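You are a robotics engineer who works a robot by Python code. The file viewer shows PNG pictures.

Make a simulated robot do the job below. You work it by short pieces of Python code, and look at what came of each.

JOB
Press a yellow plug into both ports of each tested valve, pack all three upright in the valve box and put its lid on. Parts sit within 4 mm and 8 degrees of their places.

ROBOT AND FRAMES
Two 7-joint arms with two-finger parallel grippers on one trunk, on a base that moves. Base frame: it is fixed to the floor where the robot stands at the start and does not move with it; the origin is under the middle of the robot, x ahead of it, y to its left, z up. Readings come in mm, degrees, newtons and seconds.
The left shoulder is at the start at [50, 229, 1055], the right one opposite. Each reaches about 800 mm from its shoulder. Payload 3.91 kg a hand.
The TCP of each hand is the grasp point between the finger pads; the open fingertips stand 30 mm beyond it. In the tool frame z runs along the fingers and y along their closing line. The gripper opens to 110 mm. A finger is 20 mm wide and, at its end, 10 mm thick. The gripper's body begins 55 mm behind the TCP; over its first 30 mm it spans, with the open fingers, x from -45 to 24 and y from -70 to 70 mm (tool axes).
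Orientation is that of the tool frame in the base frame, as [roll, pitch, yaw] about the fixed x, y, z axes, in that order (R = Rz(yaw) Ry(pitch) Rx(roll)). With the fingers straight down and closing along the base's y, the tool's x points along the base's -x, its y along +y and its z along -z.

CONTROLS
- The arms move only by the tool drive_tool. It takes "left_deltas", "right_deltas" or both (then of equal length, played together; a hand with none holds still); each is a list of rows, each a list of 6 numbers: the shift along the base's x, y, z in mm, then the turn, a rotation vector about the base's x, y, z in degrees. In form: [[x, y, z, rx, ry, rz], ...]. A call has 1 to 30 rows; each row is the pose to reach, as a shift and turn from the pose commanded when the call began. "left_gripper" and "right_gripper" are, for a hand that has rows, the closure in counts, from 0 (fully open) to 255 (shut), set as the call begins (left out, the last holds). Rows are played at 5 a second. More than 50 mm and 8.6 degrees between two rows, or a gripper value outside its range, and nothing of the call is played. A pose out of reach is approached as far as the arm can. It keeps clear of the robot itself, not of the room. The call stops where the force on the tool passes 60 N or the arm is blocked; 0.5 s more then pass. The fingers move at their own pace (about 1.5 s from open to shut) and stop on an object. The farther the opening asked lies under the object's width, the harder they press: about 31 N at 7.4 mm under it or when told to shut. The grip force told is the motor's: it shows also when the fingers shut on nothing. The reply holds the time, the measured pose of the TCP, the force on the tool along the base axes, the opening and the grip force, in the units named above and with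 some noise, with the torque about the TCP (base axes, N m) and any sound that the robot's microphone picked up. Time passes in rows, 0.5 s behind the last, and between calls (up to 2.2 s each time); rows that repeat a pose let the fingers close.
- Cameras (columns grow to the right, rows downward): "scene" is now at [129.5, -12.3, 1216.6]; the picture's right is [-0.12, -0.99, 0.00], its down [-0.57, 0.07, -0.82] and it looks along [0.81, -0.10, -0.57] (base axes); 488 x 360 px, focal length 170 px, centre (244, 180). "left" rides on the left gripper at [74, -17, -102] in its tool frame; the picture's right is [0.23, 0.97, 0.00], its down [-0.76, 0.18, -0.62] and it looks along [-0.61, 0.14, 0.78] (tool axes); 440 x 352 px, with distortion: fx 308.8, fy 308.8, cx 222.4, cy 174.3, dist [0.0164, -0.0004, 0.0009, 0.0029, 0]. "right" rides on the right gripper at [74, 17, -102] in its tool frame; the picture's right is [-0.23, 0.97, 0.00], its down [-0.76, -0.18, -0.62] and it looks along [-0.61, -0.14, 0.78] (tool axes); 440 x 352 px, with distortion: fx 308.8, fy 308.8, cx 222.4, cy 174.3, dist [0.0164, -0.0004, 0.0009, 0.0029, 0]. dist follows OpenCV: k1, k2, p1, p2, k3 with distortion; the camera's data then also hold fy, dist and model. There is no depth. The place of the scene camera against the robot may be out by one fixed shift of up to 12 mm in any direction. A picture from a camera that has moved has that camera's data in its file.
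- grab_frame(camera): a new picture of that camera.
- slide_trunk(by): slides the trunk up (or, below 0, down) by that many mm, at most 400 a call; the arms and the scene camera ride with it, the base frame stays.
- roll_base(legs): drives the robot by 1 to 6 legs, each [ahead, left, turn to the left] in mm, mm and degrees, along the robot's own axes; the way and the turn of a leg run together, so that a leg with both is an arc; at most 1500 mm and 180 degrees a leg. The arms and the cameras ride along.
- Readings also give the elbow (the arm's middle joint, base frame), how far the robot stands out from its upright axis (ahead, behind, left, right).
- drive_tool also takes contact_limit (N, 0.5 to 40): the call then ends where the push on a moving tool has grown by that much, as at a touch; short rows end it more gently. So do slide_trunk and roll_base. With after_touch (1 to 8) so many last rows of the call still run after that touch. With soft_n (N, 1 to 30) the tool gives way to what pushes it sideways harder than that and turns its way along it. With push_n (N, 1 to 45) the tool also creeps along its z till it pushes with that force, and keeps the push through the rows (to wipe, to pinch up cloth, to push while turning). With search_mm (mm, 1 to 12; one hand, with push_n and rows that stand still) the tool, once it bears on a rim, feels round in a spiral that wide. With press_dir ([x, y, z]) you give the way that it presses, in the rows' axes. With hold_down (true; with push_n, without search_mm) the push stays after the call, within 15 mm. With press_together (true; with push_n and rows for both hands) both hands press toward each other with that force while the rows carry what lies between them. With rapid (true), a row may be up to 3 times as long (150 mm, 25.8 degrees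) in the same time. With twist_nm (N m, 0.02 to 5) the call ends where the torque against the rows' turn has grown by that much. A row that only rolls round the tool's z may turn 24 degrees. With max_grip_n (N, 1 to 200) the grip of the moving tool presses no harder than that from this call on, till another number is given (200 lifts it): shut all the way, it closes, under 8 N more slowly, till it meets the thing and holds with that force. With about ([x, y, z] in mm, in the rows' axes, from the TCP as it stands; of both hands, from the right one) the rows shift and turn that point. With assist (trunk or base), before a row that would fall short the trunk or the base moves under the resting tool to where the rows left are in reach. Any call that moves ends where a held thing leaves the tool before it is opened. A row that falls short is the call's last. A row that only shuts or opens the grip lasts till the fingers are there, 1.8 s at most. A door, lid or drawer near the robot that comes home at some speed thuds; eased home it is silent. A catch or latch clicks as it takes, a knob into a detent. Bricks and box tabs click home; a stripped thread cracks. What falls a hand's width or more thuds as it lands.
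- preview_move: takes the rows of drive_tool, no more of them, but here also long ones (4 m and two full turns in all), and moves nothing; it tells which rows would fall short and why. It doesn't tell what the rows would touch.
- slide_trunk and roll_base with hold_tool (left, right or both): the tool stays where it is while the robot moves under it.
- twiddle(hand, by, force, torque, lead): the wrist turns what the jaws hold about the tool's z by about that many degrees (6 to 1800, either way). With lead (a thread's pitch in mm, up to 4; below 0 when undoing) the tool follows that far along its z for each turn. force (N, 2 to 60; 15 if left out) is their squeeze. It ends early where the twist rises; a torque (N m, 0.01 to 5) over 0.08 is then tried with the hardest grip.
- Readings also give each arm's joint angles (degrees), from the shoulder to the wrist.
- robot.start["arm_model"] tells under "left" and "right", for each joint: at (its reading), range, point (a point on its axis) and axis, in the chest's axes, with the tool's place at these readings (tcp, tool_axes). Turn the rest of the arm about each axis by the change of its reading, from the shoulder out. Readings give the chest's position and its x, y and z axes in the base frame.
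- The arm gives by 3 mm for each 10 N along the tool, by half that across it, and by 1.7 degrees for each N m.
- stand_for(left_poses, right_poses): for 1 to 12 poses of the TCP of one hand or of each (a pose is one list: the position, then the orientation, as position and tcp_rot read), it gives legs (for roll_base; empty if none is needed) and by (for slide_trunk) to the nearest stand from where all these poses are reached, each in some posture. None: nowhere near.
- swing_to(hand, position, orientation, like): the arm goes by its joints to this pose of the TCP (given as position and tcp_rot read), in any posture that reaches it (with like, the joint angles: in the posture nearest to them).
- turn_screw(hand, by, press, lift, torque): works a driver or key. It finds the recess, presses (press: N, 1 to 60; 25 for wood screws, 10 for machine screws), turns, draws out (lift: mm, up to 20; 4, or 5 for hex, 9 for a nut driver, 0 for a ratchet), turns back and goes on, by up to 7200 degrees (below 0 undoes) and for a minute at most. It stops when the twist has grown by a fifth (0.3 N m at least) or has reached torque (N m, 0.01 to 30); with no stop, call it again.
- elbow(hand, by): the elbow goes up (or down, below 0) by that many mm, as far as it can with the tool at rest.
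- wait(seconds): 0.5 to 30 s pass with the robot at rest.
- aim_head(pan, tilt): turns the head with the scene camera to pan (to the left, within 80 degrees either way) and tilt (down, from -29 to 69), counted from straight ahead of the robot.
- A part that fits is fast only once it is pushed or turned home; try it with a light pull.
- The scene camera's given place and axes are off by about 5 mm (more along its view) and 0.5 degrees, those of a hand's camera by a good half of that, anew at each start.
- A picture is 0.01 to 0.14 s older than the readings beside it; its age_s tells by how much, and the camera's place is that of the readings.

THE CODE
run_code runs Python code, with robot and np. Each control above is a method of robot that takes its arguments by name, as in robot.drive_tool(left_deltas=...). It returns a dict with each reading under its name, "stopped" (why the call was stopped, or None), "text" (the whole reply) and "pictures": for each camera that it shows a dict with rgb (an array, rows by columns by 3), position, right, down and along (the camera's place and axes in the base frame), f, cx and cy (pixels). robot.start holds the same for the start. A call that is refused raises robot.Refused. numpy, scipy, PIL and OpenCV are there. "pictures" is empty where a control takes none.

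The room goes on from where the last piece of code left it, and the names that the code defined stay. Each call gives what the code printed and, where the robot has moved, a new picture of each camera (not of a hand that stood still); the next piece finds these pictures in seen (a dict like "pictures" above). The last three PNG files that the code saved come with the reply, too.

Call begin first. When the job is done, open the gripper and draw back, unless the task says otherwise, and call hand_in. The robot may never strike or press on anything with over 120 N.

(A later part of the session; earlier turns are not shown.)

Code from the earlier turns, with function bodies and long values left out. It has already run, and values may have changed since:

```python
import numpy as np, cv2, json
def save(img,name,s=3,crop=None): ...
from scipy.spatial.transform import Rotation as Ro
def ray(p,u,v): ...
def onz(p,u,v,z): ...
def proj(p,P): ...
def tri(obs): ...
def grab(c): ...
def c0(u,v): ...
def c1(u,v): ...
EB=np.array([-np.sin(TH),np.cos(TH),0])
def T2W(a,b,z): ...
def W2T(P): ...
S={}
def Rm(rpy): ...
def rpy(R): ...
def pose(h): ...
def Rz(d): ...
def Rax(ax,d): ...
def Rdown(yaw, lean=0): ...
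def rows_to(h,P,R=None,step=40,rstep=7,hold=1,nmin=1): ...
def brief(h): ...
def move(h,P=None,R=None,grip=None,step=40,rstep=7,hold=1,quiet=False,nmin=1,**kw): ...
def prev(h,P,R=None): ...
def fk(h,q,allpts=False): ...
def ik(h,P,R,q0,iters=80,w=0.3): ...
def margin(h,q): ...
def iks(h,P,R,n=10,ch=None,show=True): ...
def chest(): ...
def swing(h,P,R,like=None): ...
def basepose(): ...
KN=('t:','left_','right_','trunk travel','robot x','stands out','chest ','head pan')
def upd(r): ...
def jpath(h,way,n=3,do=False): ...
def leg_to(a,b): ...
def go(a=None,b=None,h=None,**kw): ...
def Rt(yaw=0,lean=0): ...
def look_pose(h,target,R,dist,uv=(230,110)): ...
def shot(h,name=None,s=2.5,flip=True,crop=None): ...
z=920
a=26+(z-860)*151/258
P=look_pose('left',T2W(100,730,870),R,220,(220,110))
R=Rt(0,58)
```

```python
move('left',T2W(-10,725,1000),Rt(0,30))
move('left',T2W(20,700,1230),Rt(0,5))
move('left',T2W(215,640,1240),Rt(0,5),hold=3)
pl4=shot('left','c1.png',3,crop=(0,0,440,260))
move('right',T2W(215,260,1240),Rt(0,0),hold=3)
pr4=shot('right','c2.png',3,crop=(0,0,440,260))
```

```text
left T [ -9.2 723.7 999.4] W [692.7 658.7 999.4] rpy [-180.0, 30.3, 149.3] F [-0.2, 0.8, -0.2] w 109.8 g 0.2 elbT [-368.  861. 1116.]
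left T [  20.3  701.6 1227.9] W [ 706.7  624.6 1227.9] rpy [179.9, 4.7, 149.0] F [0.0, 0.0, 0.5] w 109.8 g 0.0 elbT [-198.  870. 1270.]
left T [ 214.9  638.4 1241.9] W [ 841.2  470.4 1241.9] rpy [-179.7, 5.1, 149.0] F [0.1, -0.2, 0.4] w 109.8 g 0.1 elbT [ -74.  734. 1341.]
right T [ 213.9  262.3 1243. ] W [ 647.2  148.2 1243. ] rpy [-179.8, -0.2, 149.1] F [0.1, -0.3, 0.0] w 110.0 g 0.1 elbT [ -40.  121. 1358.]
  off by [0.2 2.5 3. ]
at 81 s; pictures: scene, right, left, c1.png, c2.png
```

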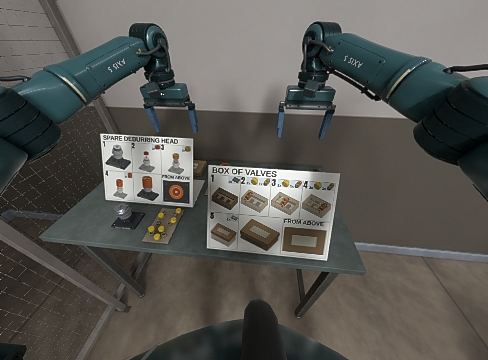

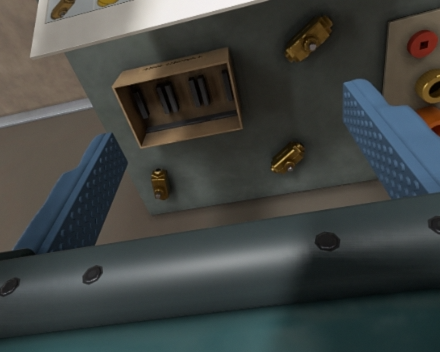

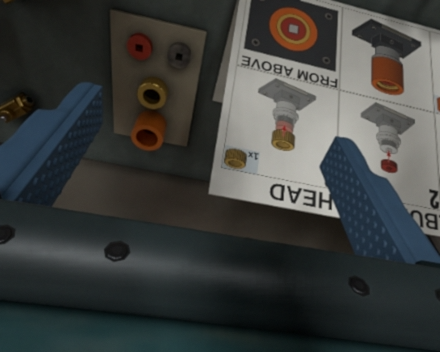

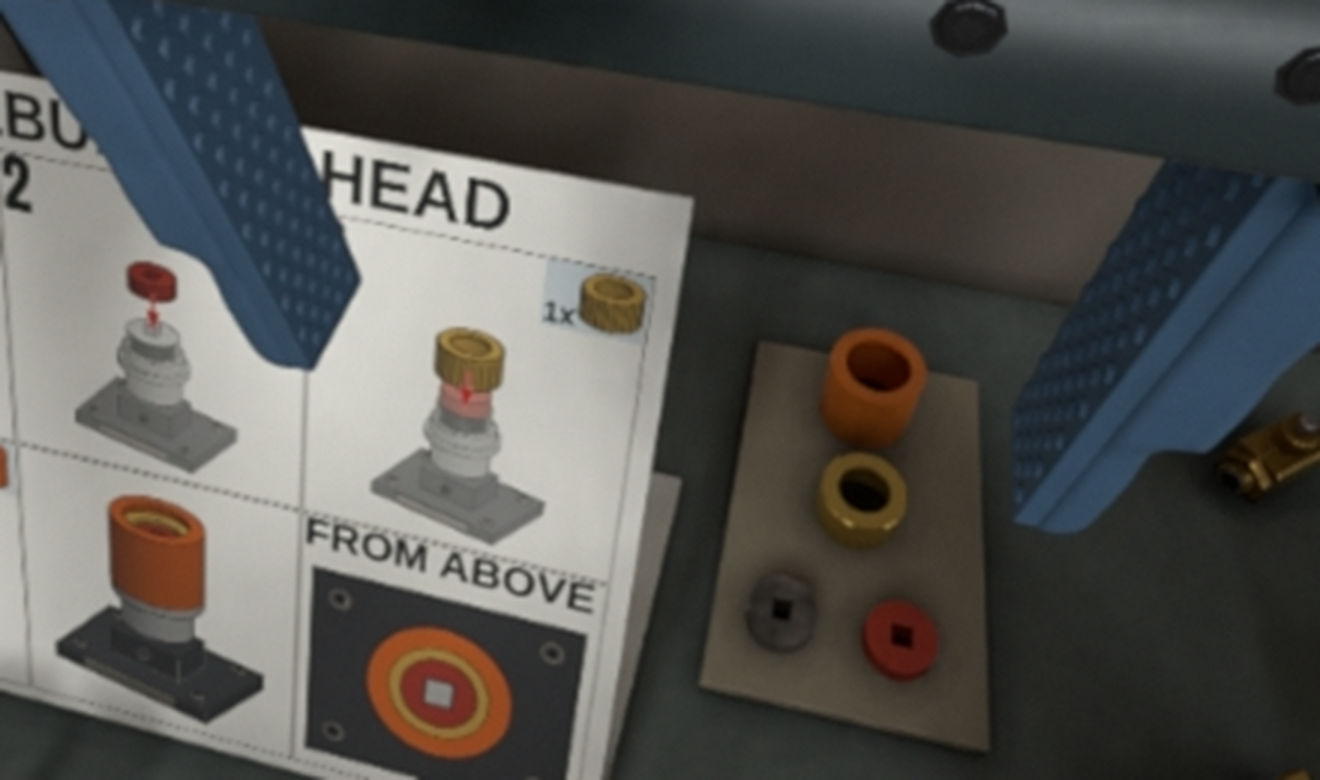

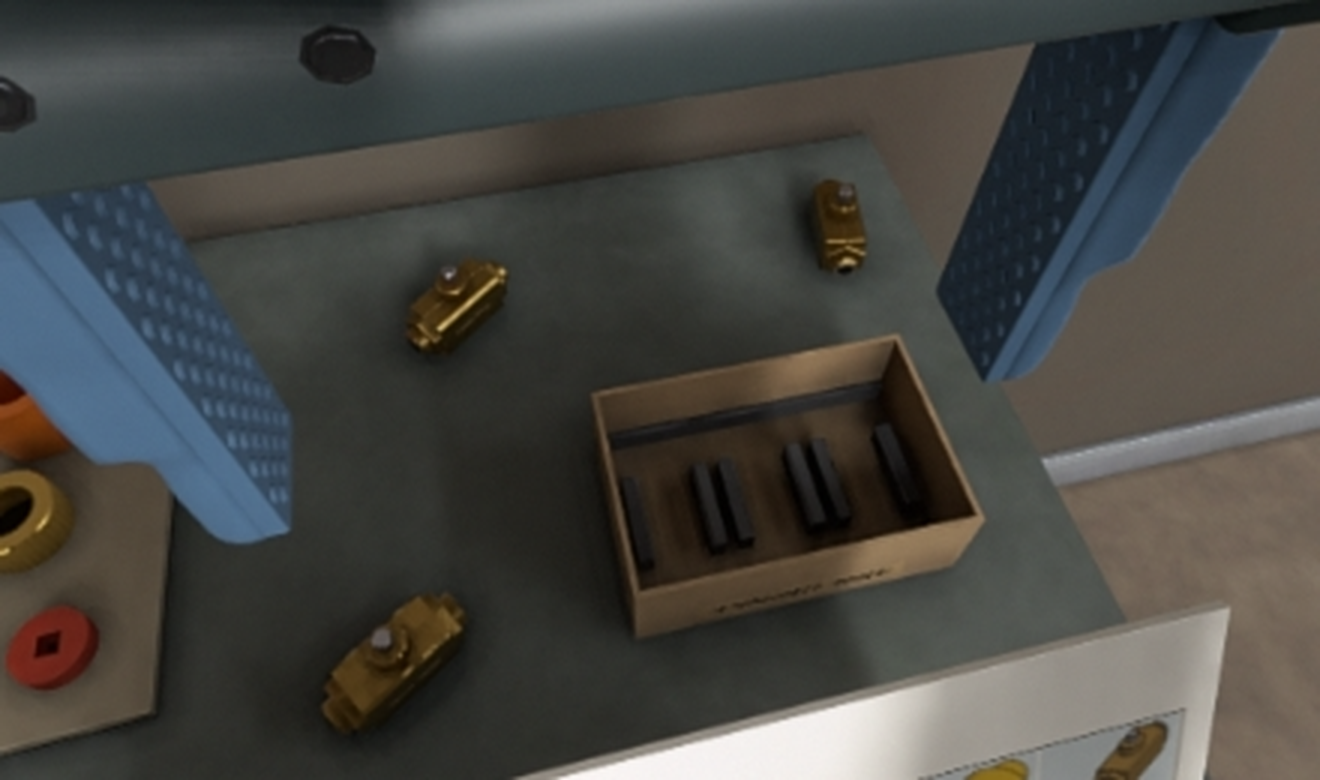

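```python
move('right',T2W(30,150,1250),Rt(0,0))
move('left',T2W(60,620,1240),Rt(0,0))
print(S['left_joint angles'], [l for l in S['text'].split('\n') if 'allow' in l])
prev('left',T2W(40,560,1230),Rt(-120,0))
prev('left',T2W(40,560,1230),Rt(120,0))
```

```text
right T [  31.8  149.1 1248. ] W [ 432.8  144.6 1248. ] rpy [-179.9, 0.3, 149.2] F [-0.5, -0.7, -0.2] w 110.0 g 0.0 elbT [-140.  -83. 1352.]
left T [  60.4  621.3 1237.8] W [ 699.9  535.1 1237.8] rpy [180.0, 0.3, 149.5] F [1.3, 0.0, 0.2] w 109.8 g 0.1 elbT [-141.  825. 1344.]
[104.4, 49.3, -83.5, 97.4, -78.3, 105.7, -130.3] ["left joints allow a turn about the tool's z of: [40.0, -320.0]"]
left hand would fall short: row 8, 9, 10, 11, 12, 13, 14, 15, 16, 17, 18 (row 8: joint 6, 7 at its end (1 is at the shoulder); short by 2.0 mm and 5.0 degrees; another posture of the arm reaches the last pose; with assist the robot looks for a place from which the rows are in reach)
every row is in reach
at 84 s; pictures: scene, right, left
```

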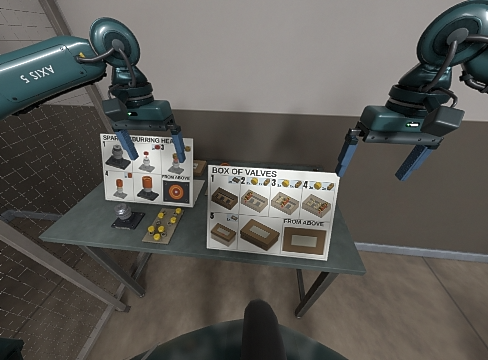

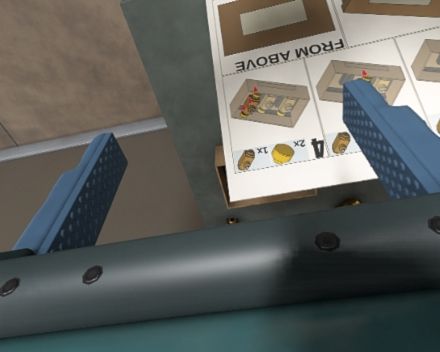

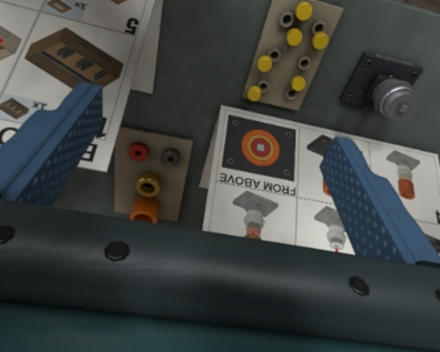

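```python
move('left',T2W(20,560,1230),Rt(100,0))
move('left',T2W(-20,520,1230),Rt(190,0),hold=2)
pb=shot('left','c1.png',3,crop=(0,0,440,260))
```

```text
left T [  21.1  559.  1231.2] W [ 634.2  501.8 1231.2] rpy [-179.9, -0.1, -110.9] F [0.6, 0.4, 1.0] w 109.8 g 0.1 elbT [-134.  809. 1366.]
left T [ -23.4  520.2 1229.4] W [ 576.1  491.4 1229.4] rpy [179.7, -0.1, -21.0] F [0.6, 0.2, -0.1] w 109.8 g 0.1 elbT [-136.  798. 1399.]
  off by [-2.8  1.9 -0.6]
at 90 s; pictures: scene, left, c1.png
```

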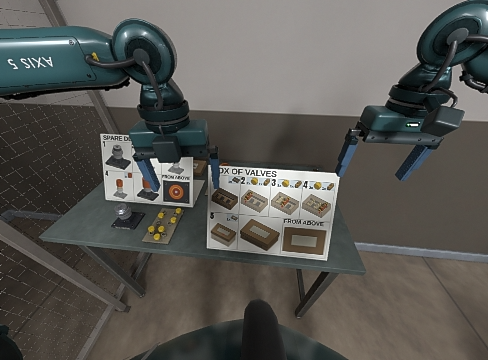

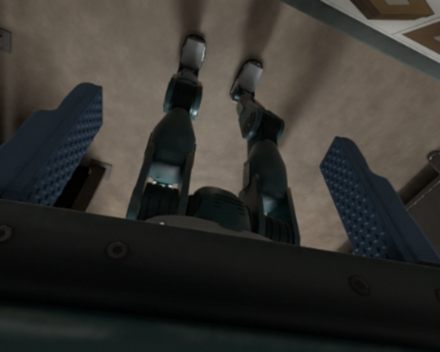

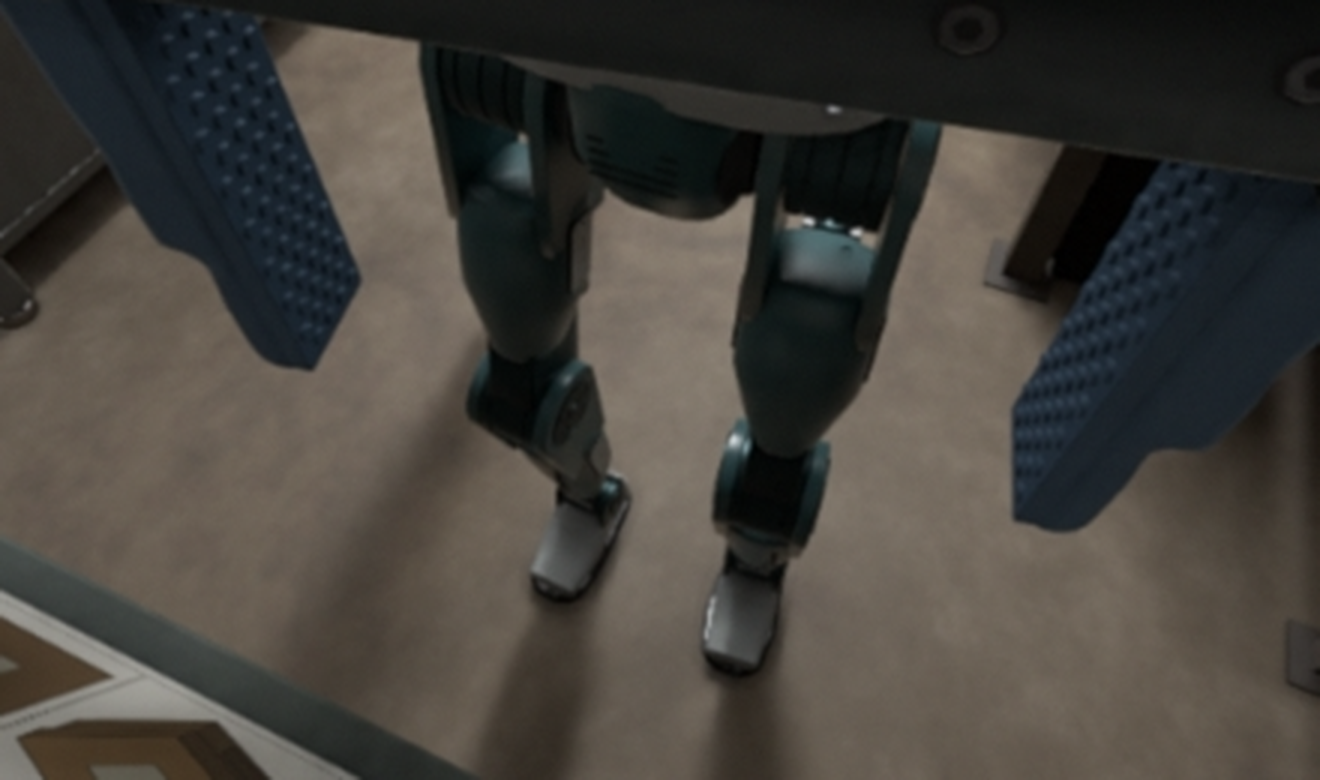

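```python
print(W2T(onz(pb,193,34,0)),W2T(onz(pb,254,60,0)),basepose())
move('left',T2W(-60,720,1150),Rt(240,20),hold=2)
pb2=shot('left','c1.png',3,crop=(0,0,440,260))
```

```text
[-305.97  526.7     0.  ] [-302.78  252.55    0.  ] [-394.34  371.87    0.92]
left T [ -57.1  720.2 1150.8] W [ 649.8  680.3 1150.8] rpy [-179.8, 20.0, 29.1] F [0.0, 0.2, 0.6] w 109.8 g 0.0 elbT [-295.  906. 1304.]
at 93 s; pictures: scene, left, c1.png
```

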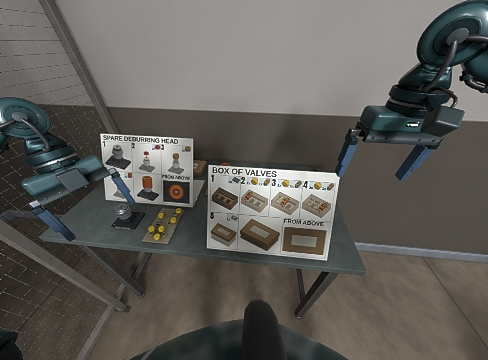

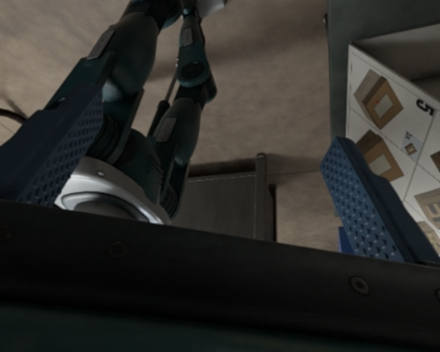

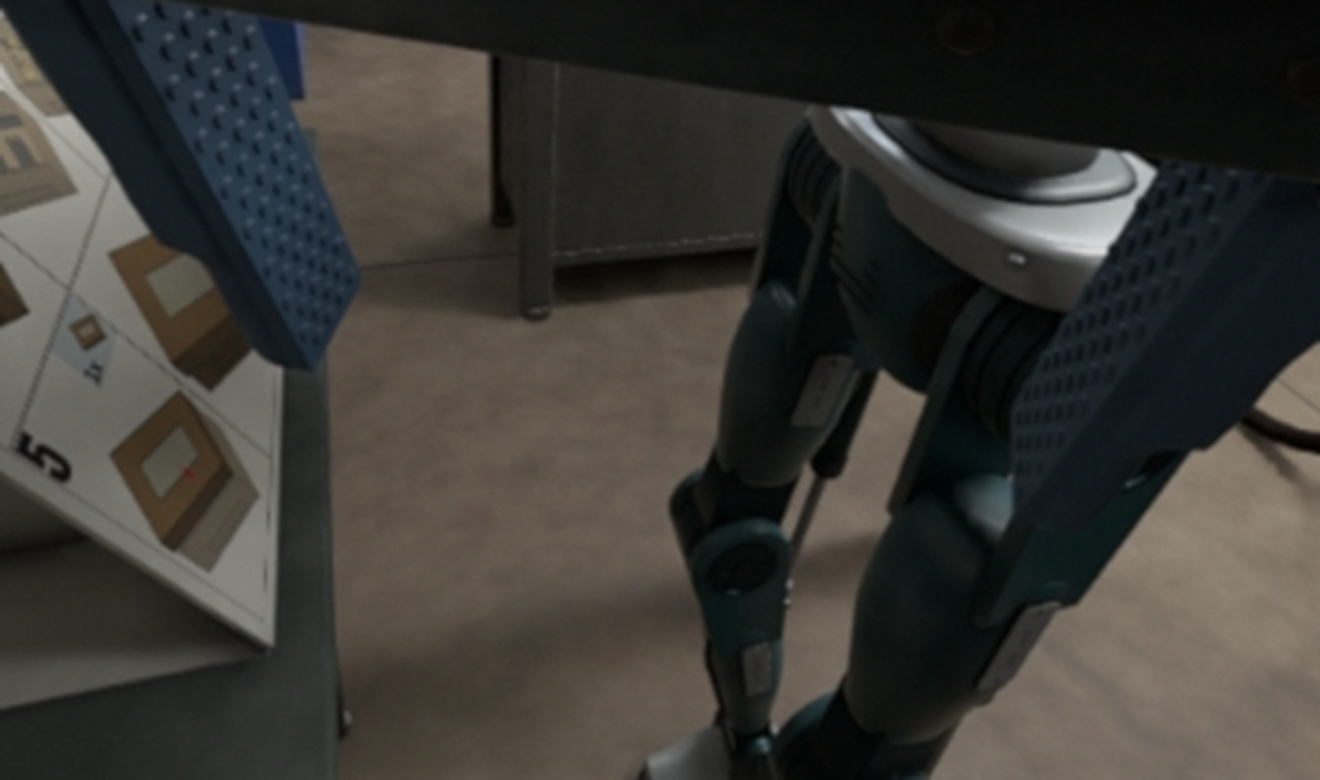

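```python
move('left',T2W(0,600,1260),Rt(120,0))
move('left',T2W(60,600,1270),Rt(0,0))
go(-230,520)
move('left',T2W(360,760,1270),Rt(0,-5),hold=2)
pl5=shot('left','c1.png',3,crop=(0,0,440,260))
upd(robot.aim_head(pan=0,tilt=42)); ps=shot('scene','c2.png',3,False,(60,60,440,320))
```

```text
left T [   1.   602.2 1260.3] W [ 639.1  549.2 1260.3] rpy [-179.8, 0.1, -91.0] F [-0.1, -0.4, 0.2] w 109.8 g 0.0 elbT [-170.  838. 1376.]
left T [  59.3  598.4 1267.9] W [ 687.2  516.  1267.9] rpy [179.6, -0.2, 149.1] F [-0.4, 0.6, 0.2] w 109.8 g 0.1 elbT [-137.  810. 1375.]
base [-234.1  515.7    0.9] [396.2, 592.0, -30.0] [507.0, 295.0, 496.0, 522.0]
left T [ 362.5  763.8 1271.6] W [1032.3  502.2 1271.6] rpy [-179.8, -4.9, 149.0] F [-0.4, -0.2, -1.0] w 109.8 g 0.1 elbT [  96.  830. 1378.]
  off by [4.1 1.9 1.6]
at 106 s; pictures: scene, right, left, c1.png, c2.png
```

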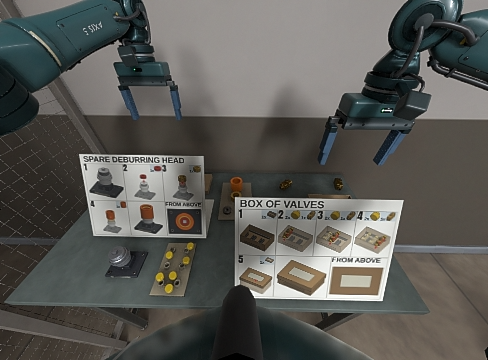

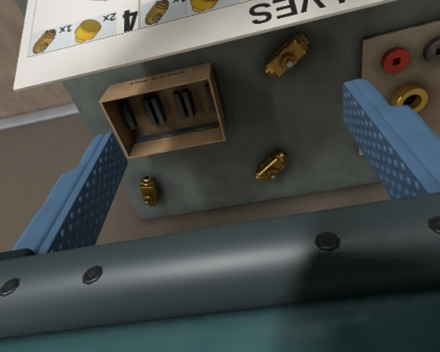

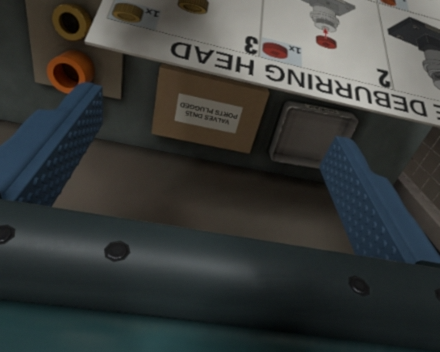

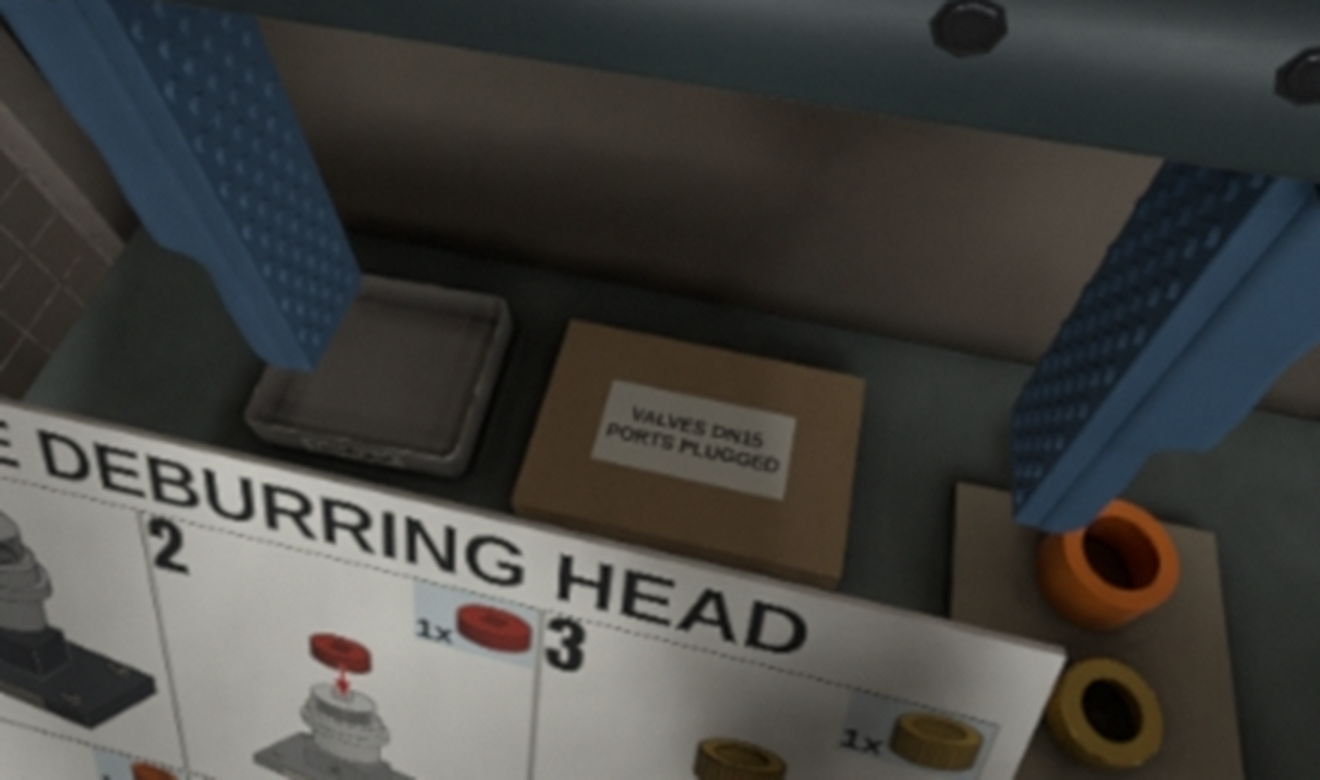

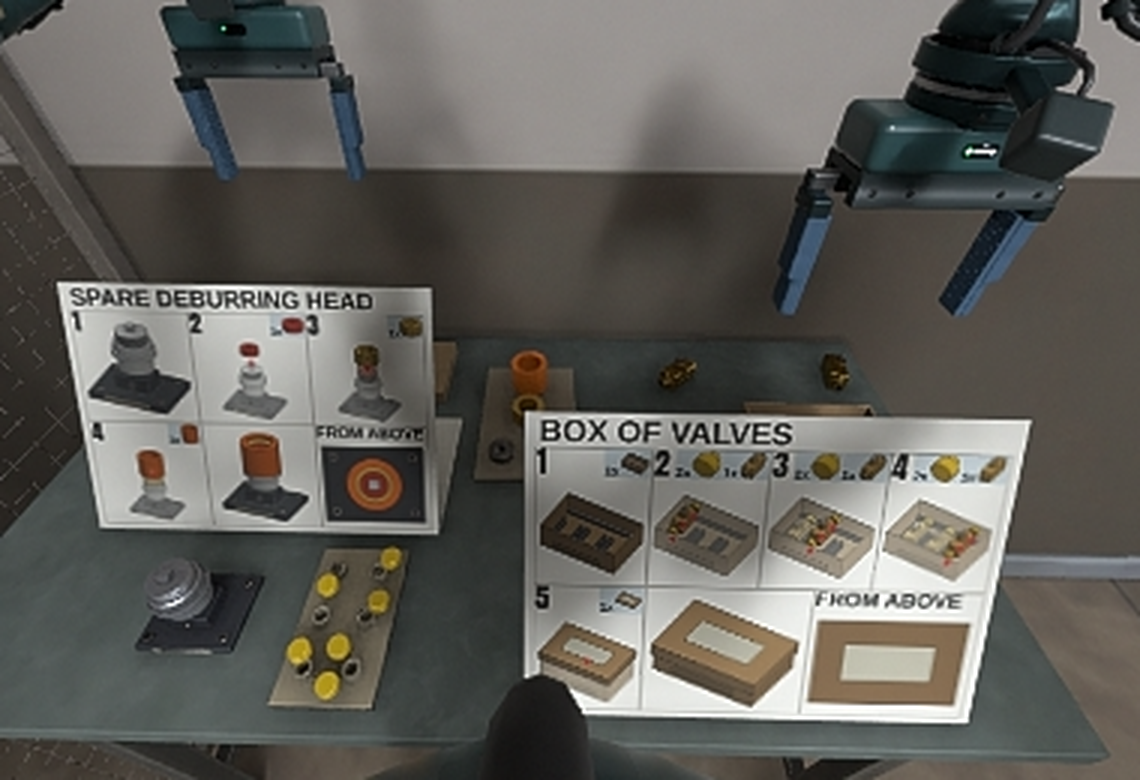

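```python
def F(p,x,y,s,crop,flip=True):
    # pixel in an enlarged (flipped) crop -> raw pixel
    w,h=crop[2]-crop[0],crop[3]-crop[1]
    u,v=(x+.5)/s-.5,(y+.5)/s-.5
    if flip: u,v=w-1-u,h-1-v
    return (p,u+crop[0],v+crop[1])
def triT(obs):
    X,e=tri(obs); return W2T(X).round(1),np.abs(np.array(e)).max()
C=(0,0,440,260)
for z in (875,885):
    print('lid',z,[W2T(onz(*F(pl5,x,y,3,C),z)).round(0) for x,y in [(570,319),(866,379),(840,580),(514,505)]])
pr5=seen['right']; save(np.ascontiguousarray(pr5['rgb'][:260][::-1,::-1]),'a.png',3)
for z in (910,920):
    print('box',z,[W2T(onz(*F(pr4,x,y,3,C),z)).round(0) for x,y in [(593,393),(897,336),(984,518),(636,594)]])
print('box bottom',[W2T(onz(*F(pr4,x,y,3,C),857)).round(0) for x,y in [(636,638),(955,565)]])
print('valves',[W2T(onz(*F(pr4,x,y,3,C),875)).round(0) for x,y in [(395,665),(456,305),(838,228)]])
print('table', W2T(onz(*F(pr4,862,133,3,C),857)))
```

```text
lid 875 [array([567., 869., 875.]), array([566., 684., 875.]), array([445., 686., 875.]), array([446., 866., 875.])]
lid 885 [array([562., 866., 885.]), array([561., 685., 885.]), array([442., 687., 885.]), array([443., 864., 885.])]
box 910 [array([392., 251., 910.]), array([389.,  78., 910.]), array([279.,  78., 910.]), array([282., 252., 910.])]
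box 920 [array([386., 252., 920.]), array([383.,  82., 920.]), array([276.,  82., 920.]), array([279., 253., 920.])]
box bottom [array([278., 253., 857.]), array([276.,  80., 857.])]
valves [array([287., 369., 875.]), array([492., 320., 875.]), array([498.,  67., 875.])]
table [595.68   8.12 857.  ]
at 106 s; pictures: a.png
```

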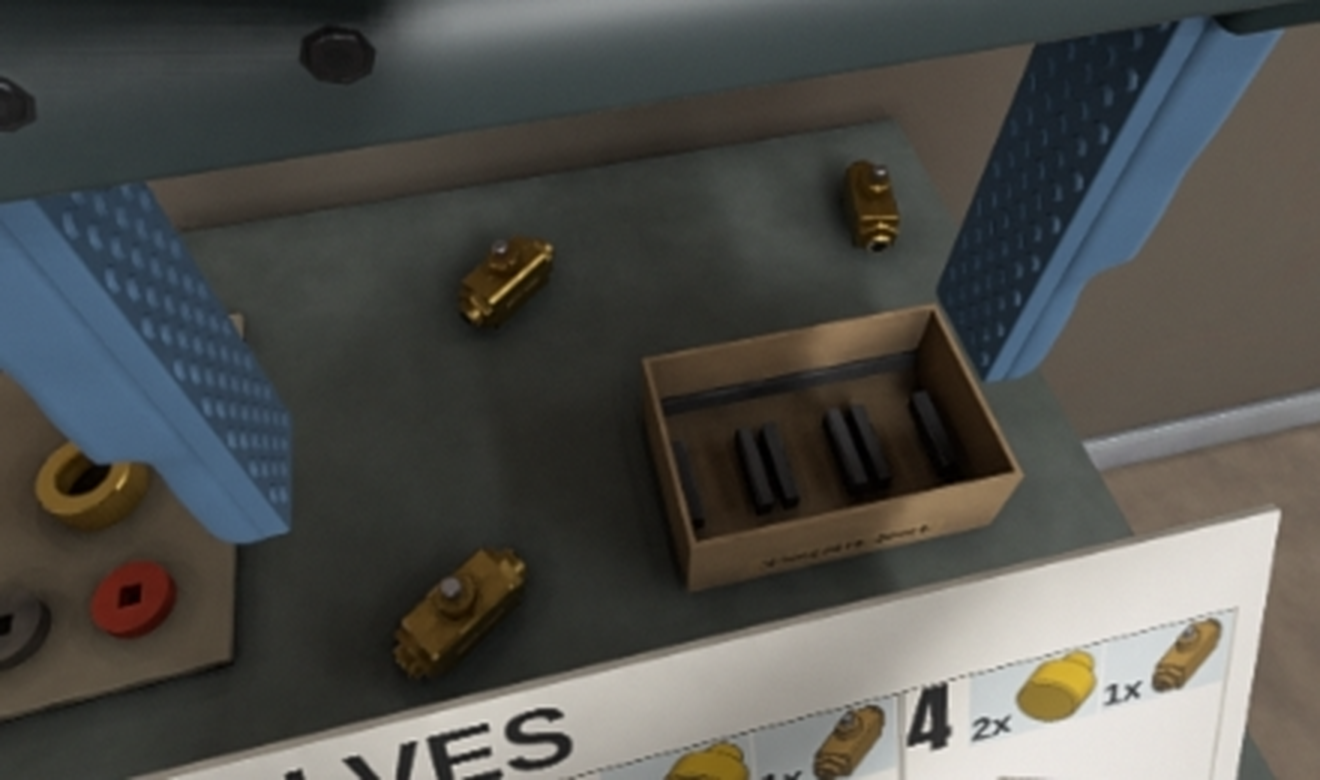

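```python
move('right',T2W(150,200,1270),Rt(0,0))
R=Rt(50,10)
prev('left',T2W(430,640,1230),R)
R=Rt(0,25)
prev('left',T2W(470,760,1240),R)
```

```text
right T [ 151.2  201.6 1271.2] W [ 562.3  128.3 1271.2] rpy [-179.9, 0.2, 149.1] F [-0.3, -0.6, 0.6] w 110.0 g 0.0 elbT [ -46.   11. 1335.]
left hand would fall short: row 7, 8 (row 7: the arm is stretched; short by 5.0 mm and 2.0 degrees; no clear posture reaches the last pose from here; it does with the base 100.0 mm ahead and 0.0 to the left; it does with the tool turned by [-28.0, -10.0, -5.0] degrees about the base axes; with assist the robot looks for a place from which the rows are in reach)
every row is in reach
at 107 s; pictures: scene, right
```

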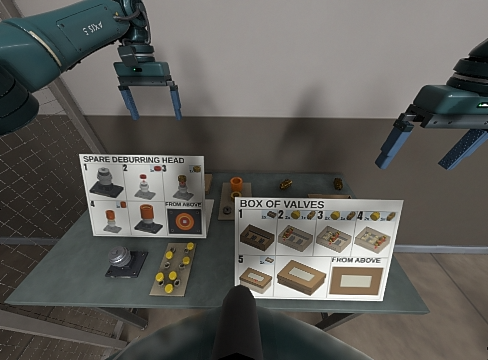

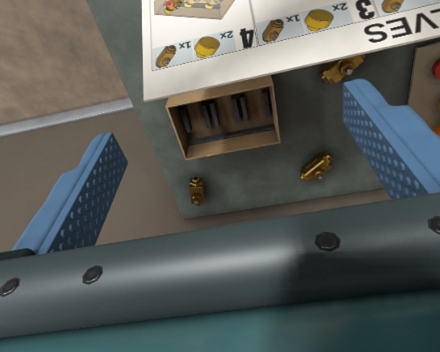

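```python
R=Rax(EB,-25)@Rt(90,0)
move('left',T2W(380,560,1260),R)
print(S['left_joint angles'])
pl6=shot('left','c1.png',3,crop=(0,0,440,260))
prev('left',T2W(440,560,1060),R)
```

```text
left T [ 377.8  558.7 1261.9] W [ 940.1  318.4 1261.9] rpy [-155.1, -0.3, -120.6] F [-0.2, 0.4, -0.8] w 109.8 g 0.1 elbT [  99.  781. 1395.]
  off by [-2.5  0.   1.9]
[111.4, 9.6, -97.8, 63.0, -89.0, 80.5, -36.9]
every row is in reach
at 110 s; pictures: scene, left, c1.png
```

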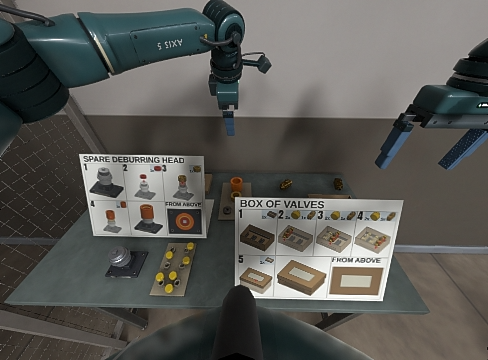

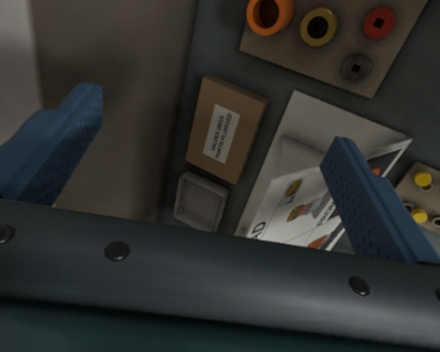

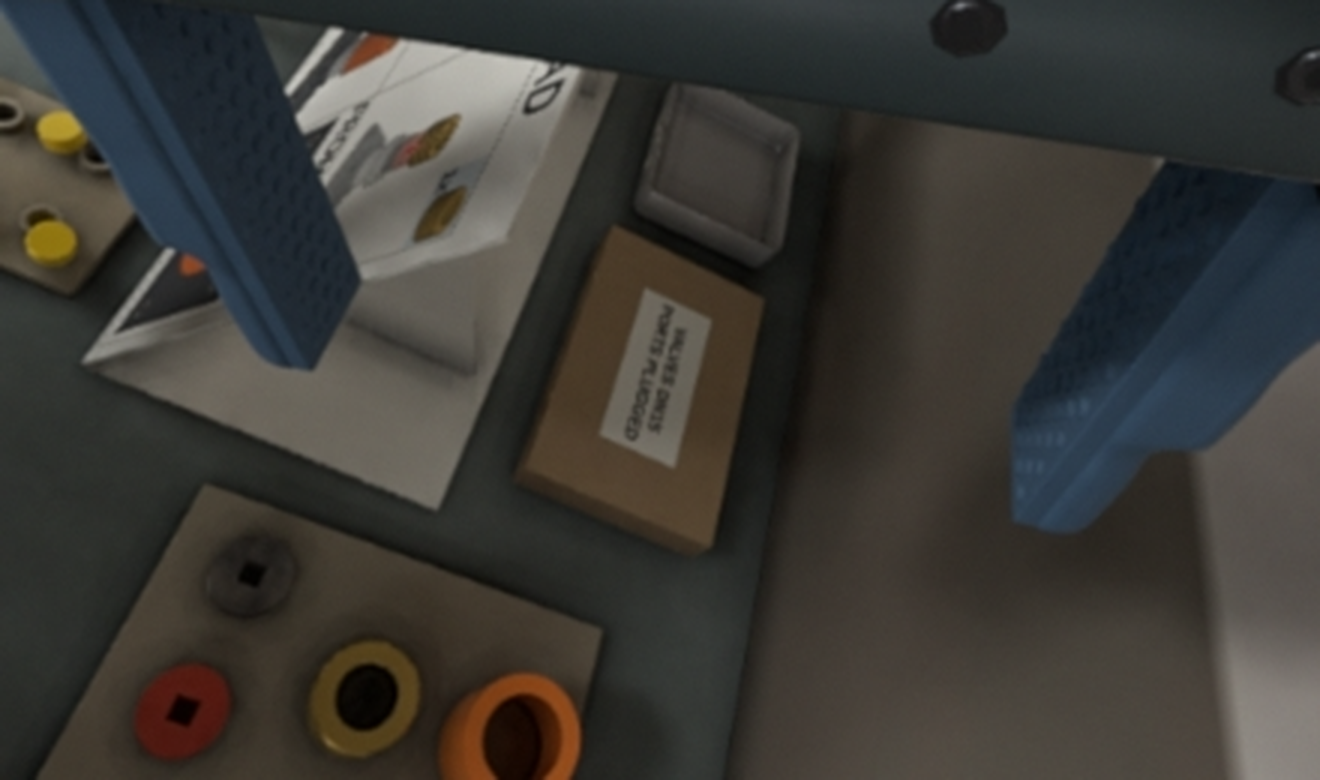

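```python
move('left',T2W(440,570,1080),R,hold=2)
pl7=shot('left','c1.png',4,crop=(100,0,400,230))
print(S['left_joint angles'])
for a,b in [((570,319),(765,298)),((866,379),(712,545)),((840,580),(526,465)),((514,505),(616,226))]:
    print(triT([F(pl5,*a,3,C),F(pl6,*b,3,C)]))
```

```text
left T [ 438.8  571.6 1077.1] W [ 999.1  298.1 1077.1] rpy [-155.1, 0.2, -121.2] F [-0.6, 0.6, -0.2] w 109.8 g 0.1 elbT [ 123.  755. 1292.]
  off by [-0.2  2.  -2.9]
[92.1, 4.2, -104.1, 47.7, -97.2, 63.2, -43.2]
(array([561.2, 866. , 885.8]), np.float64(0.2))
(array([558.9, 685.3, 887.1]), np.float64(0.4))
(array([441.6, 686.8, 886. ]), np.float64(0.4))
(array([443.8, 863.9, 886.9]), np.float64(0.7))
at 112 s; pictures: scene, left, c1.png
```

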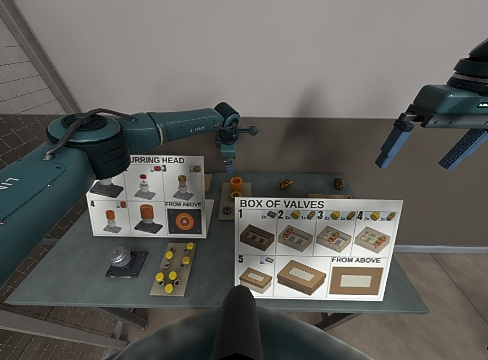

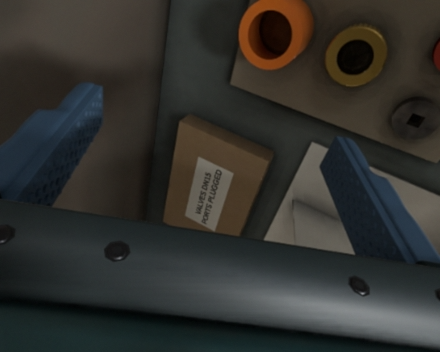

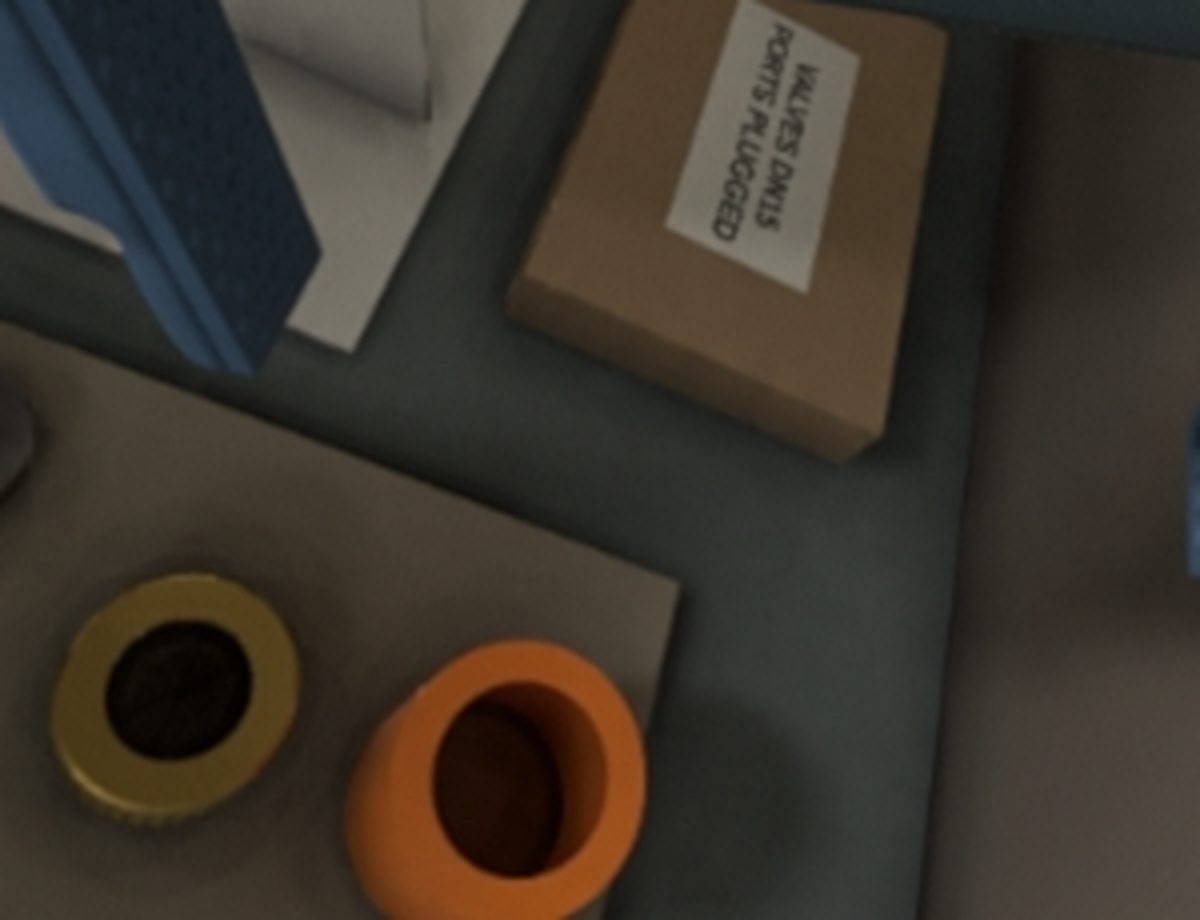

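```python
move('left',T2W(380,560,1260),R)
move('left',T2W(170,700,1260),Rt(0,0))
go(-340,300)
go(-340,-200)
print(S['left_joint angles'],S['right_joint angles'])
```

```text
left T [ 382.6  556.2 1261.1] W [ 942.9  313.8 1261.1] rpy [-154.9, 0.1, -120.5] F [0.2, -0.5, -0.1] w 109.8 g 0.0 elbT [ 103.  779. 1396.]
  off by [ 0.3 -4.6  1.1]
left T [ 169.7  700.2 1258.1] W [ 834.2  546.7 1258.1] rpy [-179.9, -0.3, 149.0] F [0.2, 0.4, -0.6] w 109.8 g 0.0 elbT [  23.  954. 1377.]
base [-337.7  292.7    1.5] [187.3, 456.4, -29.3] [452.0, 295.0, 496.0, 571.0]
base [-339.4 -200.2    1.6] [-59.5, 31.9, -29.1] [451.0, 295.0, 496.0, 571.0]
[112.8, 45.0, -87.7, 107.0, -68.6, 102.7, -116.3] [110.3, 66.9, -80.7, 109.7, -72.2, 113.1, -132.1]
at 125 s; pictures: scene, right, left
```

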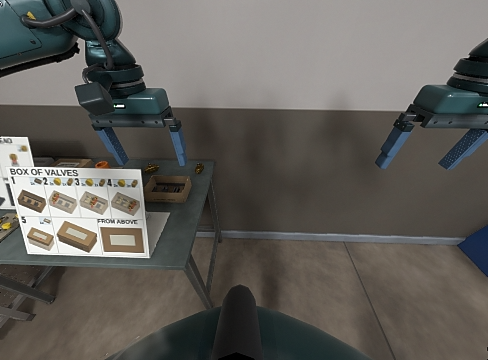

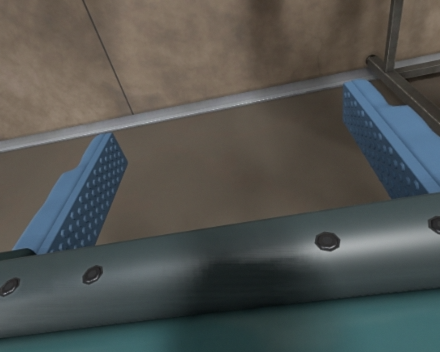

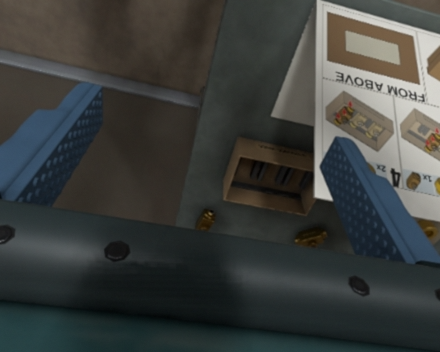

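```python
ps=seen['scene']
print('wall',W2T(onz(ps,260,239,0)),W2T(onz(ps,440,244,0)),'corner',W2T(onz(ps,183,267,861)),W2T(onz(ps,213,160,861)))
go(h=90)
go(-20,-230)
upd(robot.aim_head(pan=-35,tilt=42)); ps=shot('scene','c2.png',3,False,(60,60,440,320))
brief('left');brief('right')
```

```text
wall [ 579.58 -320.31   -0.  ] [  579.32 -1923.08     0.  ] corner [ -2.27   5.34 861.  ] [591.39   7.1  861.  ]
base [-339.4 -200.6   89.7] [-66.3, 36.1, 58.9] [452.0, 295.0, 495.0, 571.0]
STOPPED: stopped in leg 1: the robot was blocked (the scanner: something stands in the base's way); the commanded pose is now the measured one
  >> stops so far: 1
  >> stopped in leg 1: the robot was blocked (the scanner: something stands in the base's way); the commanded pose is now the measured one
base [-122.8 -220.5   90.2] [111.2, -93.7, 59.2] [452.0, 295.0, 495.0, 571.0]
  >> stops so far: 1
left T [-303.   182.7 1259. ] W [ 162.8  345.4 1259. ] rpy [-180.0, -0.3, -121.7] F [-0.8, 0.6, 0.0] w 109.8 g 0.2 elbT [-557.   40. 1378.]
right T [ 195.   159.8 1270. ] W [ 578.4   70.  1270. ] rpy [-179.8, 0.2, -121.5] F [0.9, -0.6, 0.4] w 110.0 g 0.1 elbT [ 384.  -39. 1336.]
at 137 s; pictures: scene, right, left, c2.png
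```

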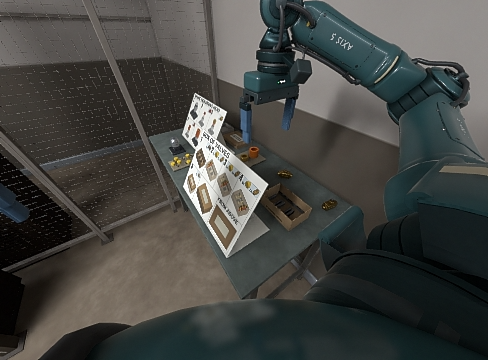

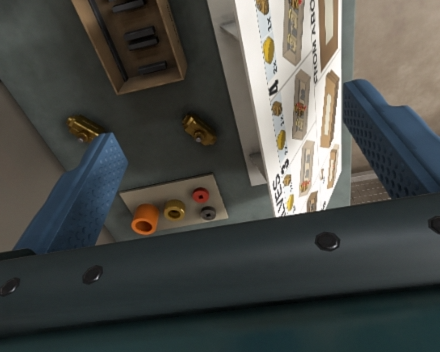

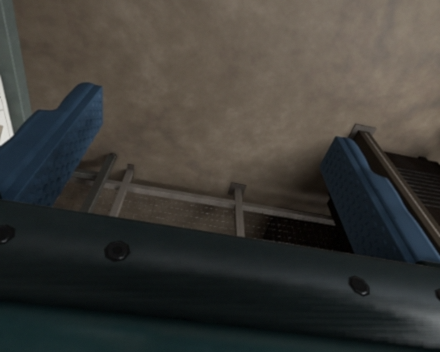

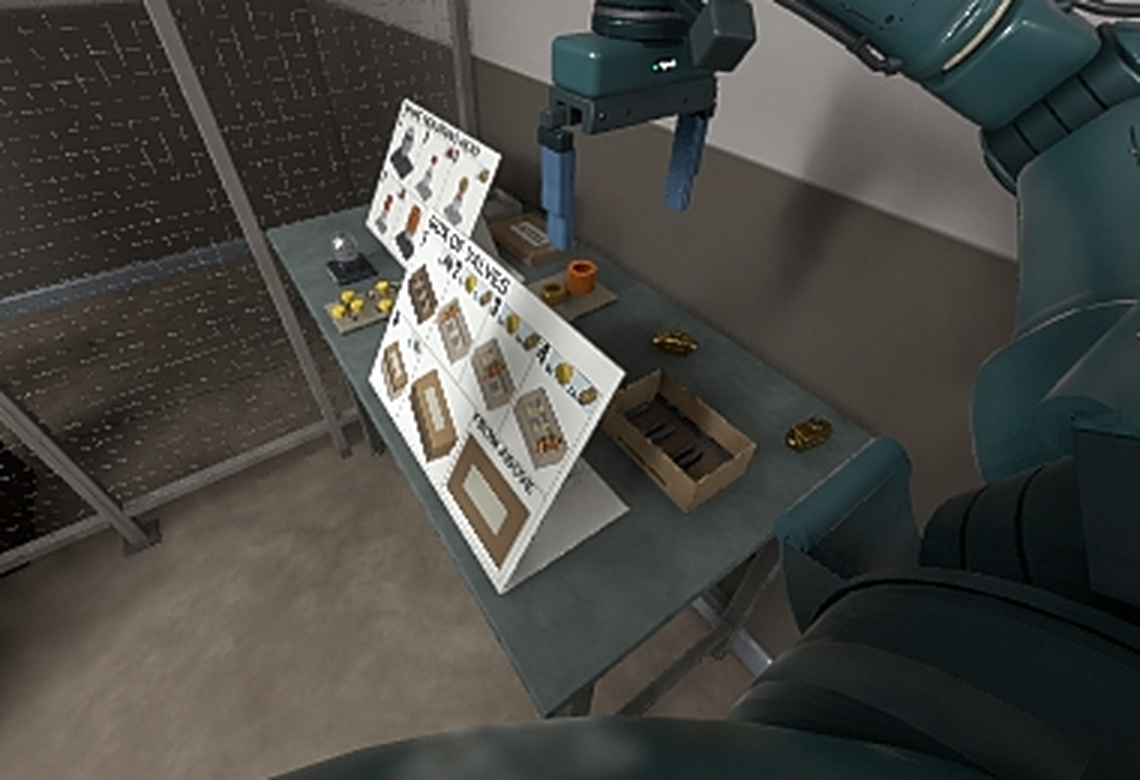

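```python
go(-130,-290)
go(h=125)
go(60,-290)
brief('left');brief('right');print(S['right_joint angles'])
```

```text
>> stops so far: 1
base [-129.4 -290.3   90.3] [68.5, -150.5, 59.5] [452.0, 295.0, 495.0, 571.0]
  >> stops so far: 1
base [-129.2 -290.7  125.1] [66.9, -147.5, 94.0] [452.0, 295.0, 495.0, 572.0]
  >> stops so far: 1
base [  55.8 -290.7  125.2] [227.3, -246.2, 94.3] [452.0, 295.0, 496.0, 570.0]
left T [-324.9  -61.4 1257.7] W [  18.7  147.2 1257.7] rpy [-179.9, -0.3, -86.8] F [-0.8, 0.1, 0.3] w 109.8 g 0.0 elbT [-452. -323. 1376.]
right T [  95.8  204.2 1270. ] W [ 516.1  159.  1270. ] rpy [-179.9, 0.2, -86.6] F [0.1, 0.4, -0.5] w 110.0 g 0.1 elbT [ 364.  146. 1335.]
[110.3, 66.9, -80.7, 109.7, -72.2, 113.1, -132.1]
at 143 s; pictures: scene, right, left
```

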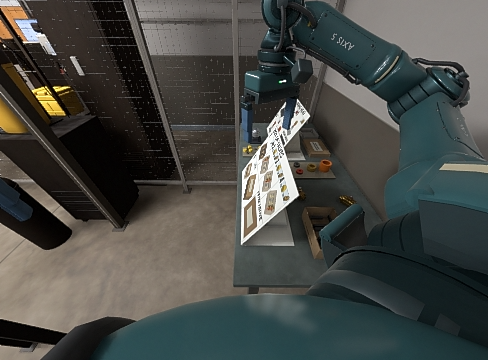

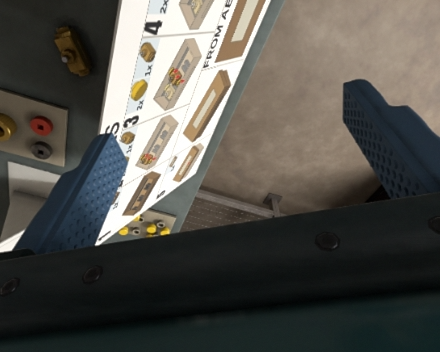

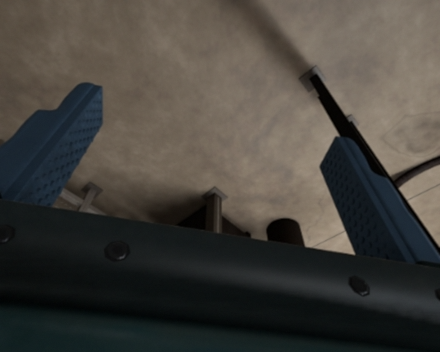

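```python
KN=KN+('stops so far',)
def fine(h,P,R=None,tol=0.5,n=3,**kw):
    for i in range(n):
        p,R0=pose(h); Rr=R0 if R is None else R
        e=np.linalg.norm(P-p); er=np.linalg.norm(Ro.from_matrix(Rr@R0.T).as_rotvec(degrees=True))
        if e<tol and er<0.35: break
        upd(robot.drive_tool(**{h+'_deltas':rows_to(h,P,Rr,hold=2)},**kw))
    brief(h)
move('right',T2W(330,150,1250),Rt(90,0))
R=Rt(90,-15)
P=look_pose('right',T2W(333,166,880),R,290,(230,110));print(W2T(P))
prev('right',P,R)
```

```text
>> right hand out of reach, approached as far as the arm can: row 4 (row 4: joint 1, 6 at its end (1 is at the shoulder); short by 27.0 mm and 4.0 degrees)
right T [ 204.7  179.  1261.1] W [ 596.6   81.5 1261.1] rpy [-179.9, 0.2, -102.2] F [0.3, 0.1, 0.5] w 110.0 g 0.1 elbT [ 454.   78. 1314.]
  off by [-92.6  89.3  11.1]
[ 327.89  154.31 1044.33]
right hand would fall short: row 1, 2, 3, 4, 5, 6, 7 (row 1: joint 1, 6 at its end (1 is at the shoulder); short by 33.0 mm and 3.0 degrees; another posture of the arm reaches the last pose; with assist the robot looks for a place from which the rows are in reach)
at 145 s; pictures: scene, right
```

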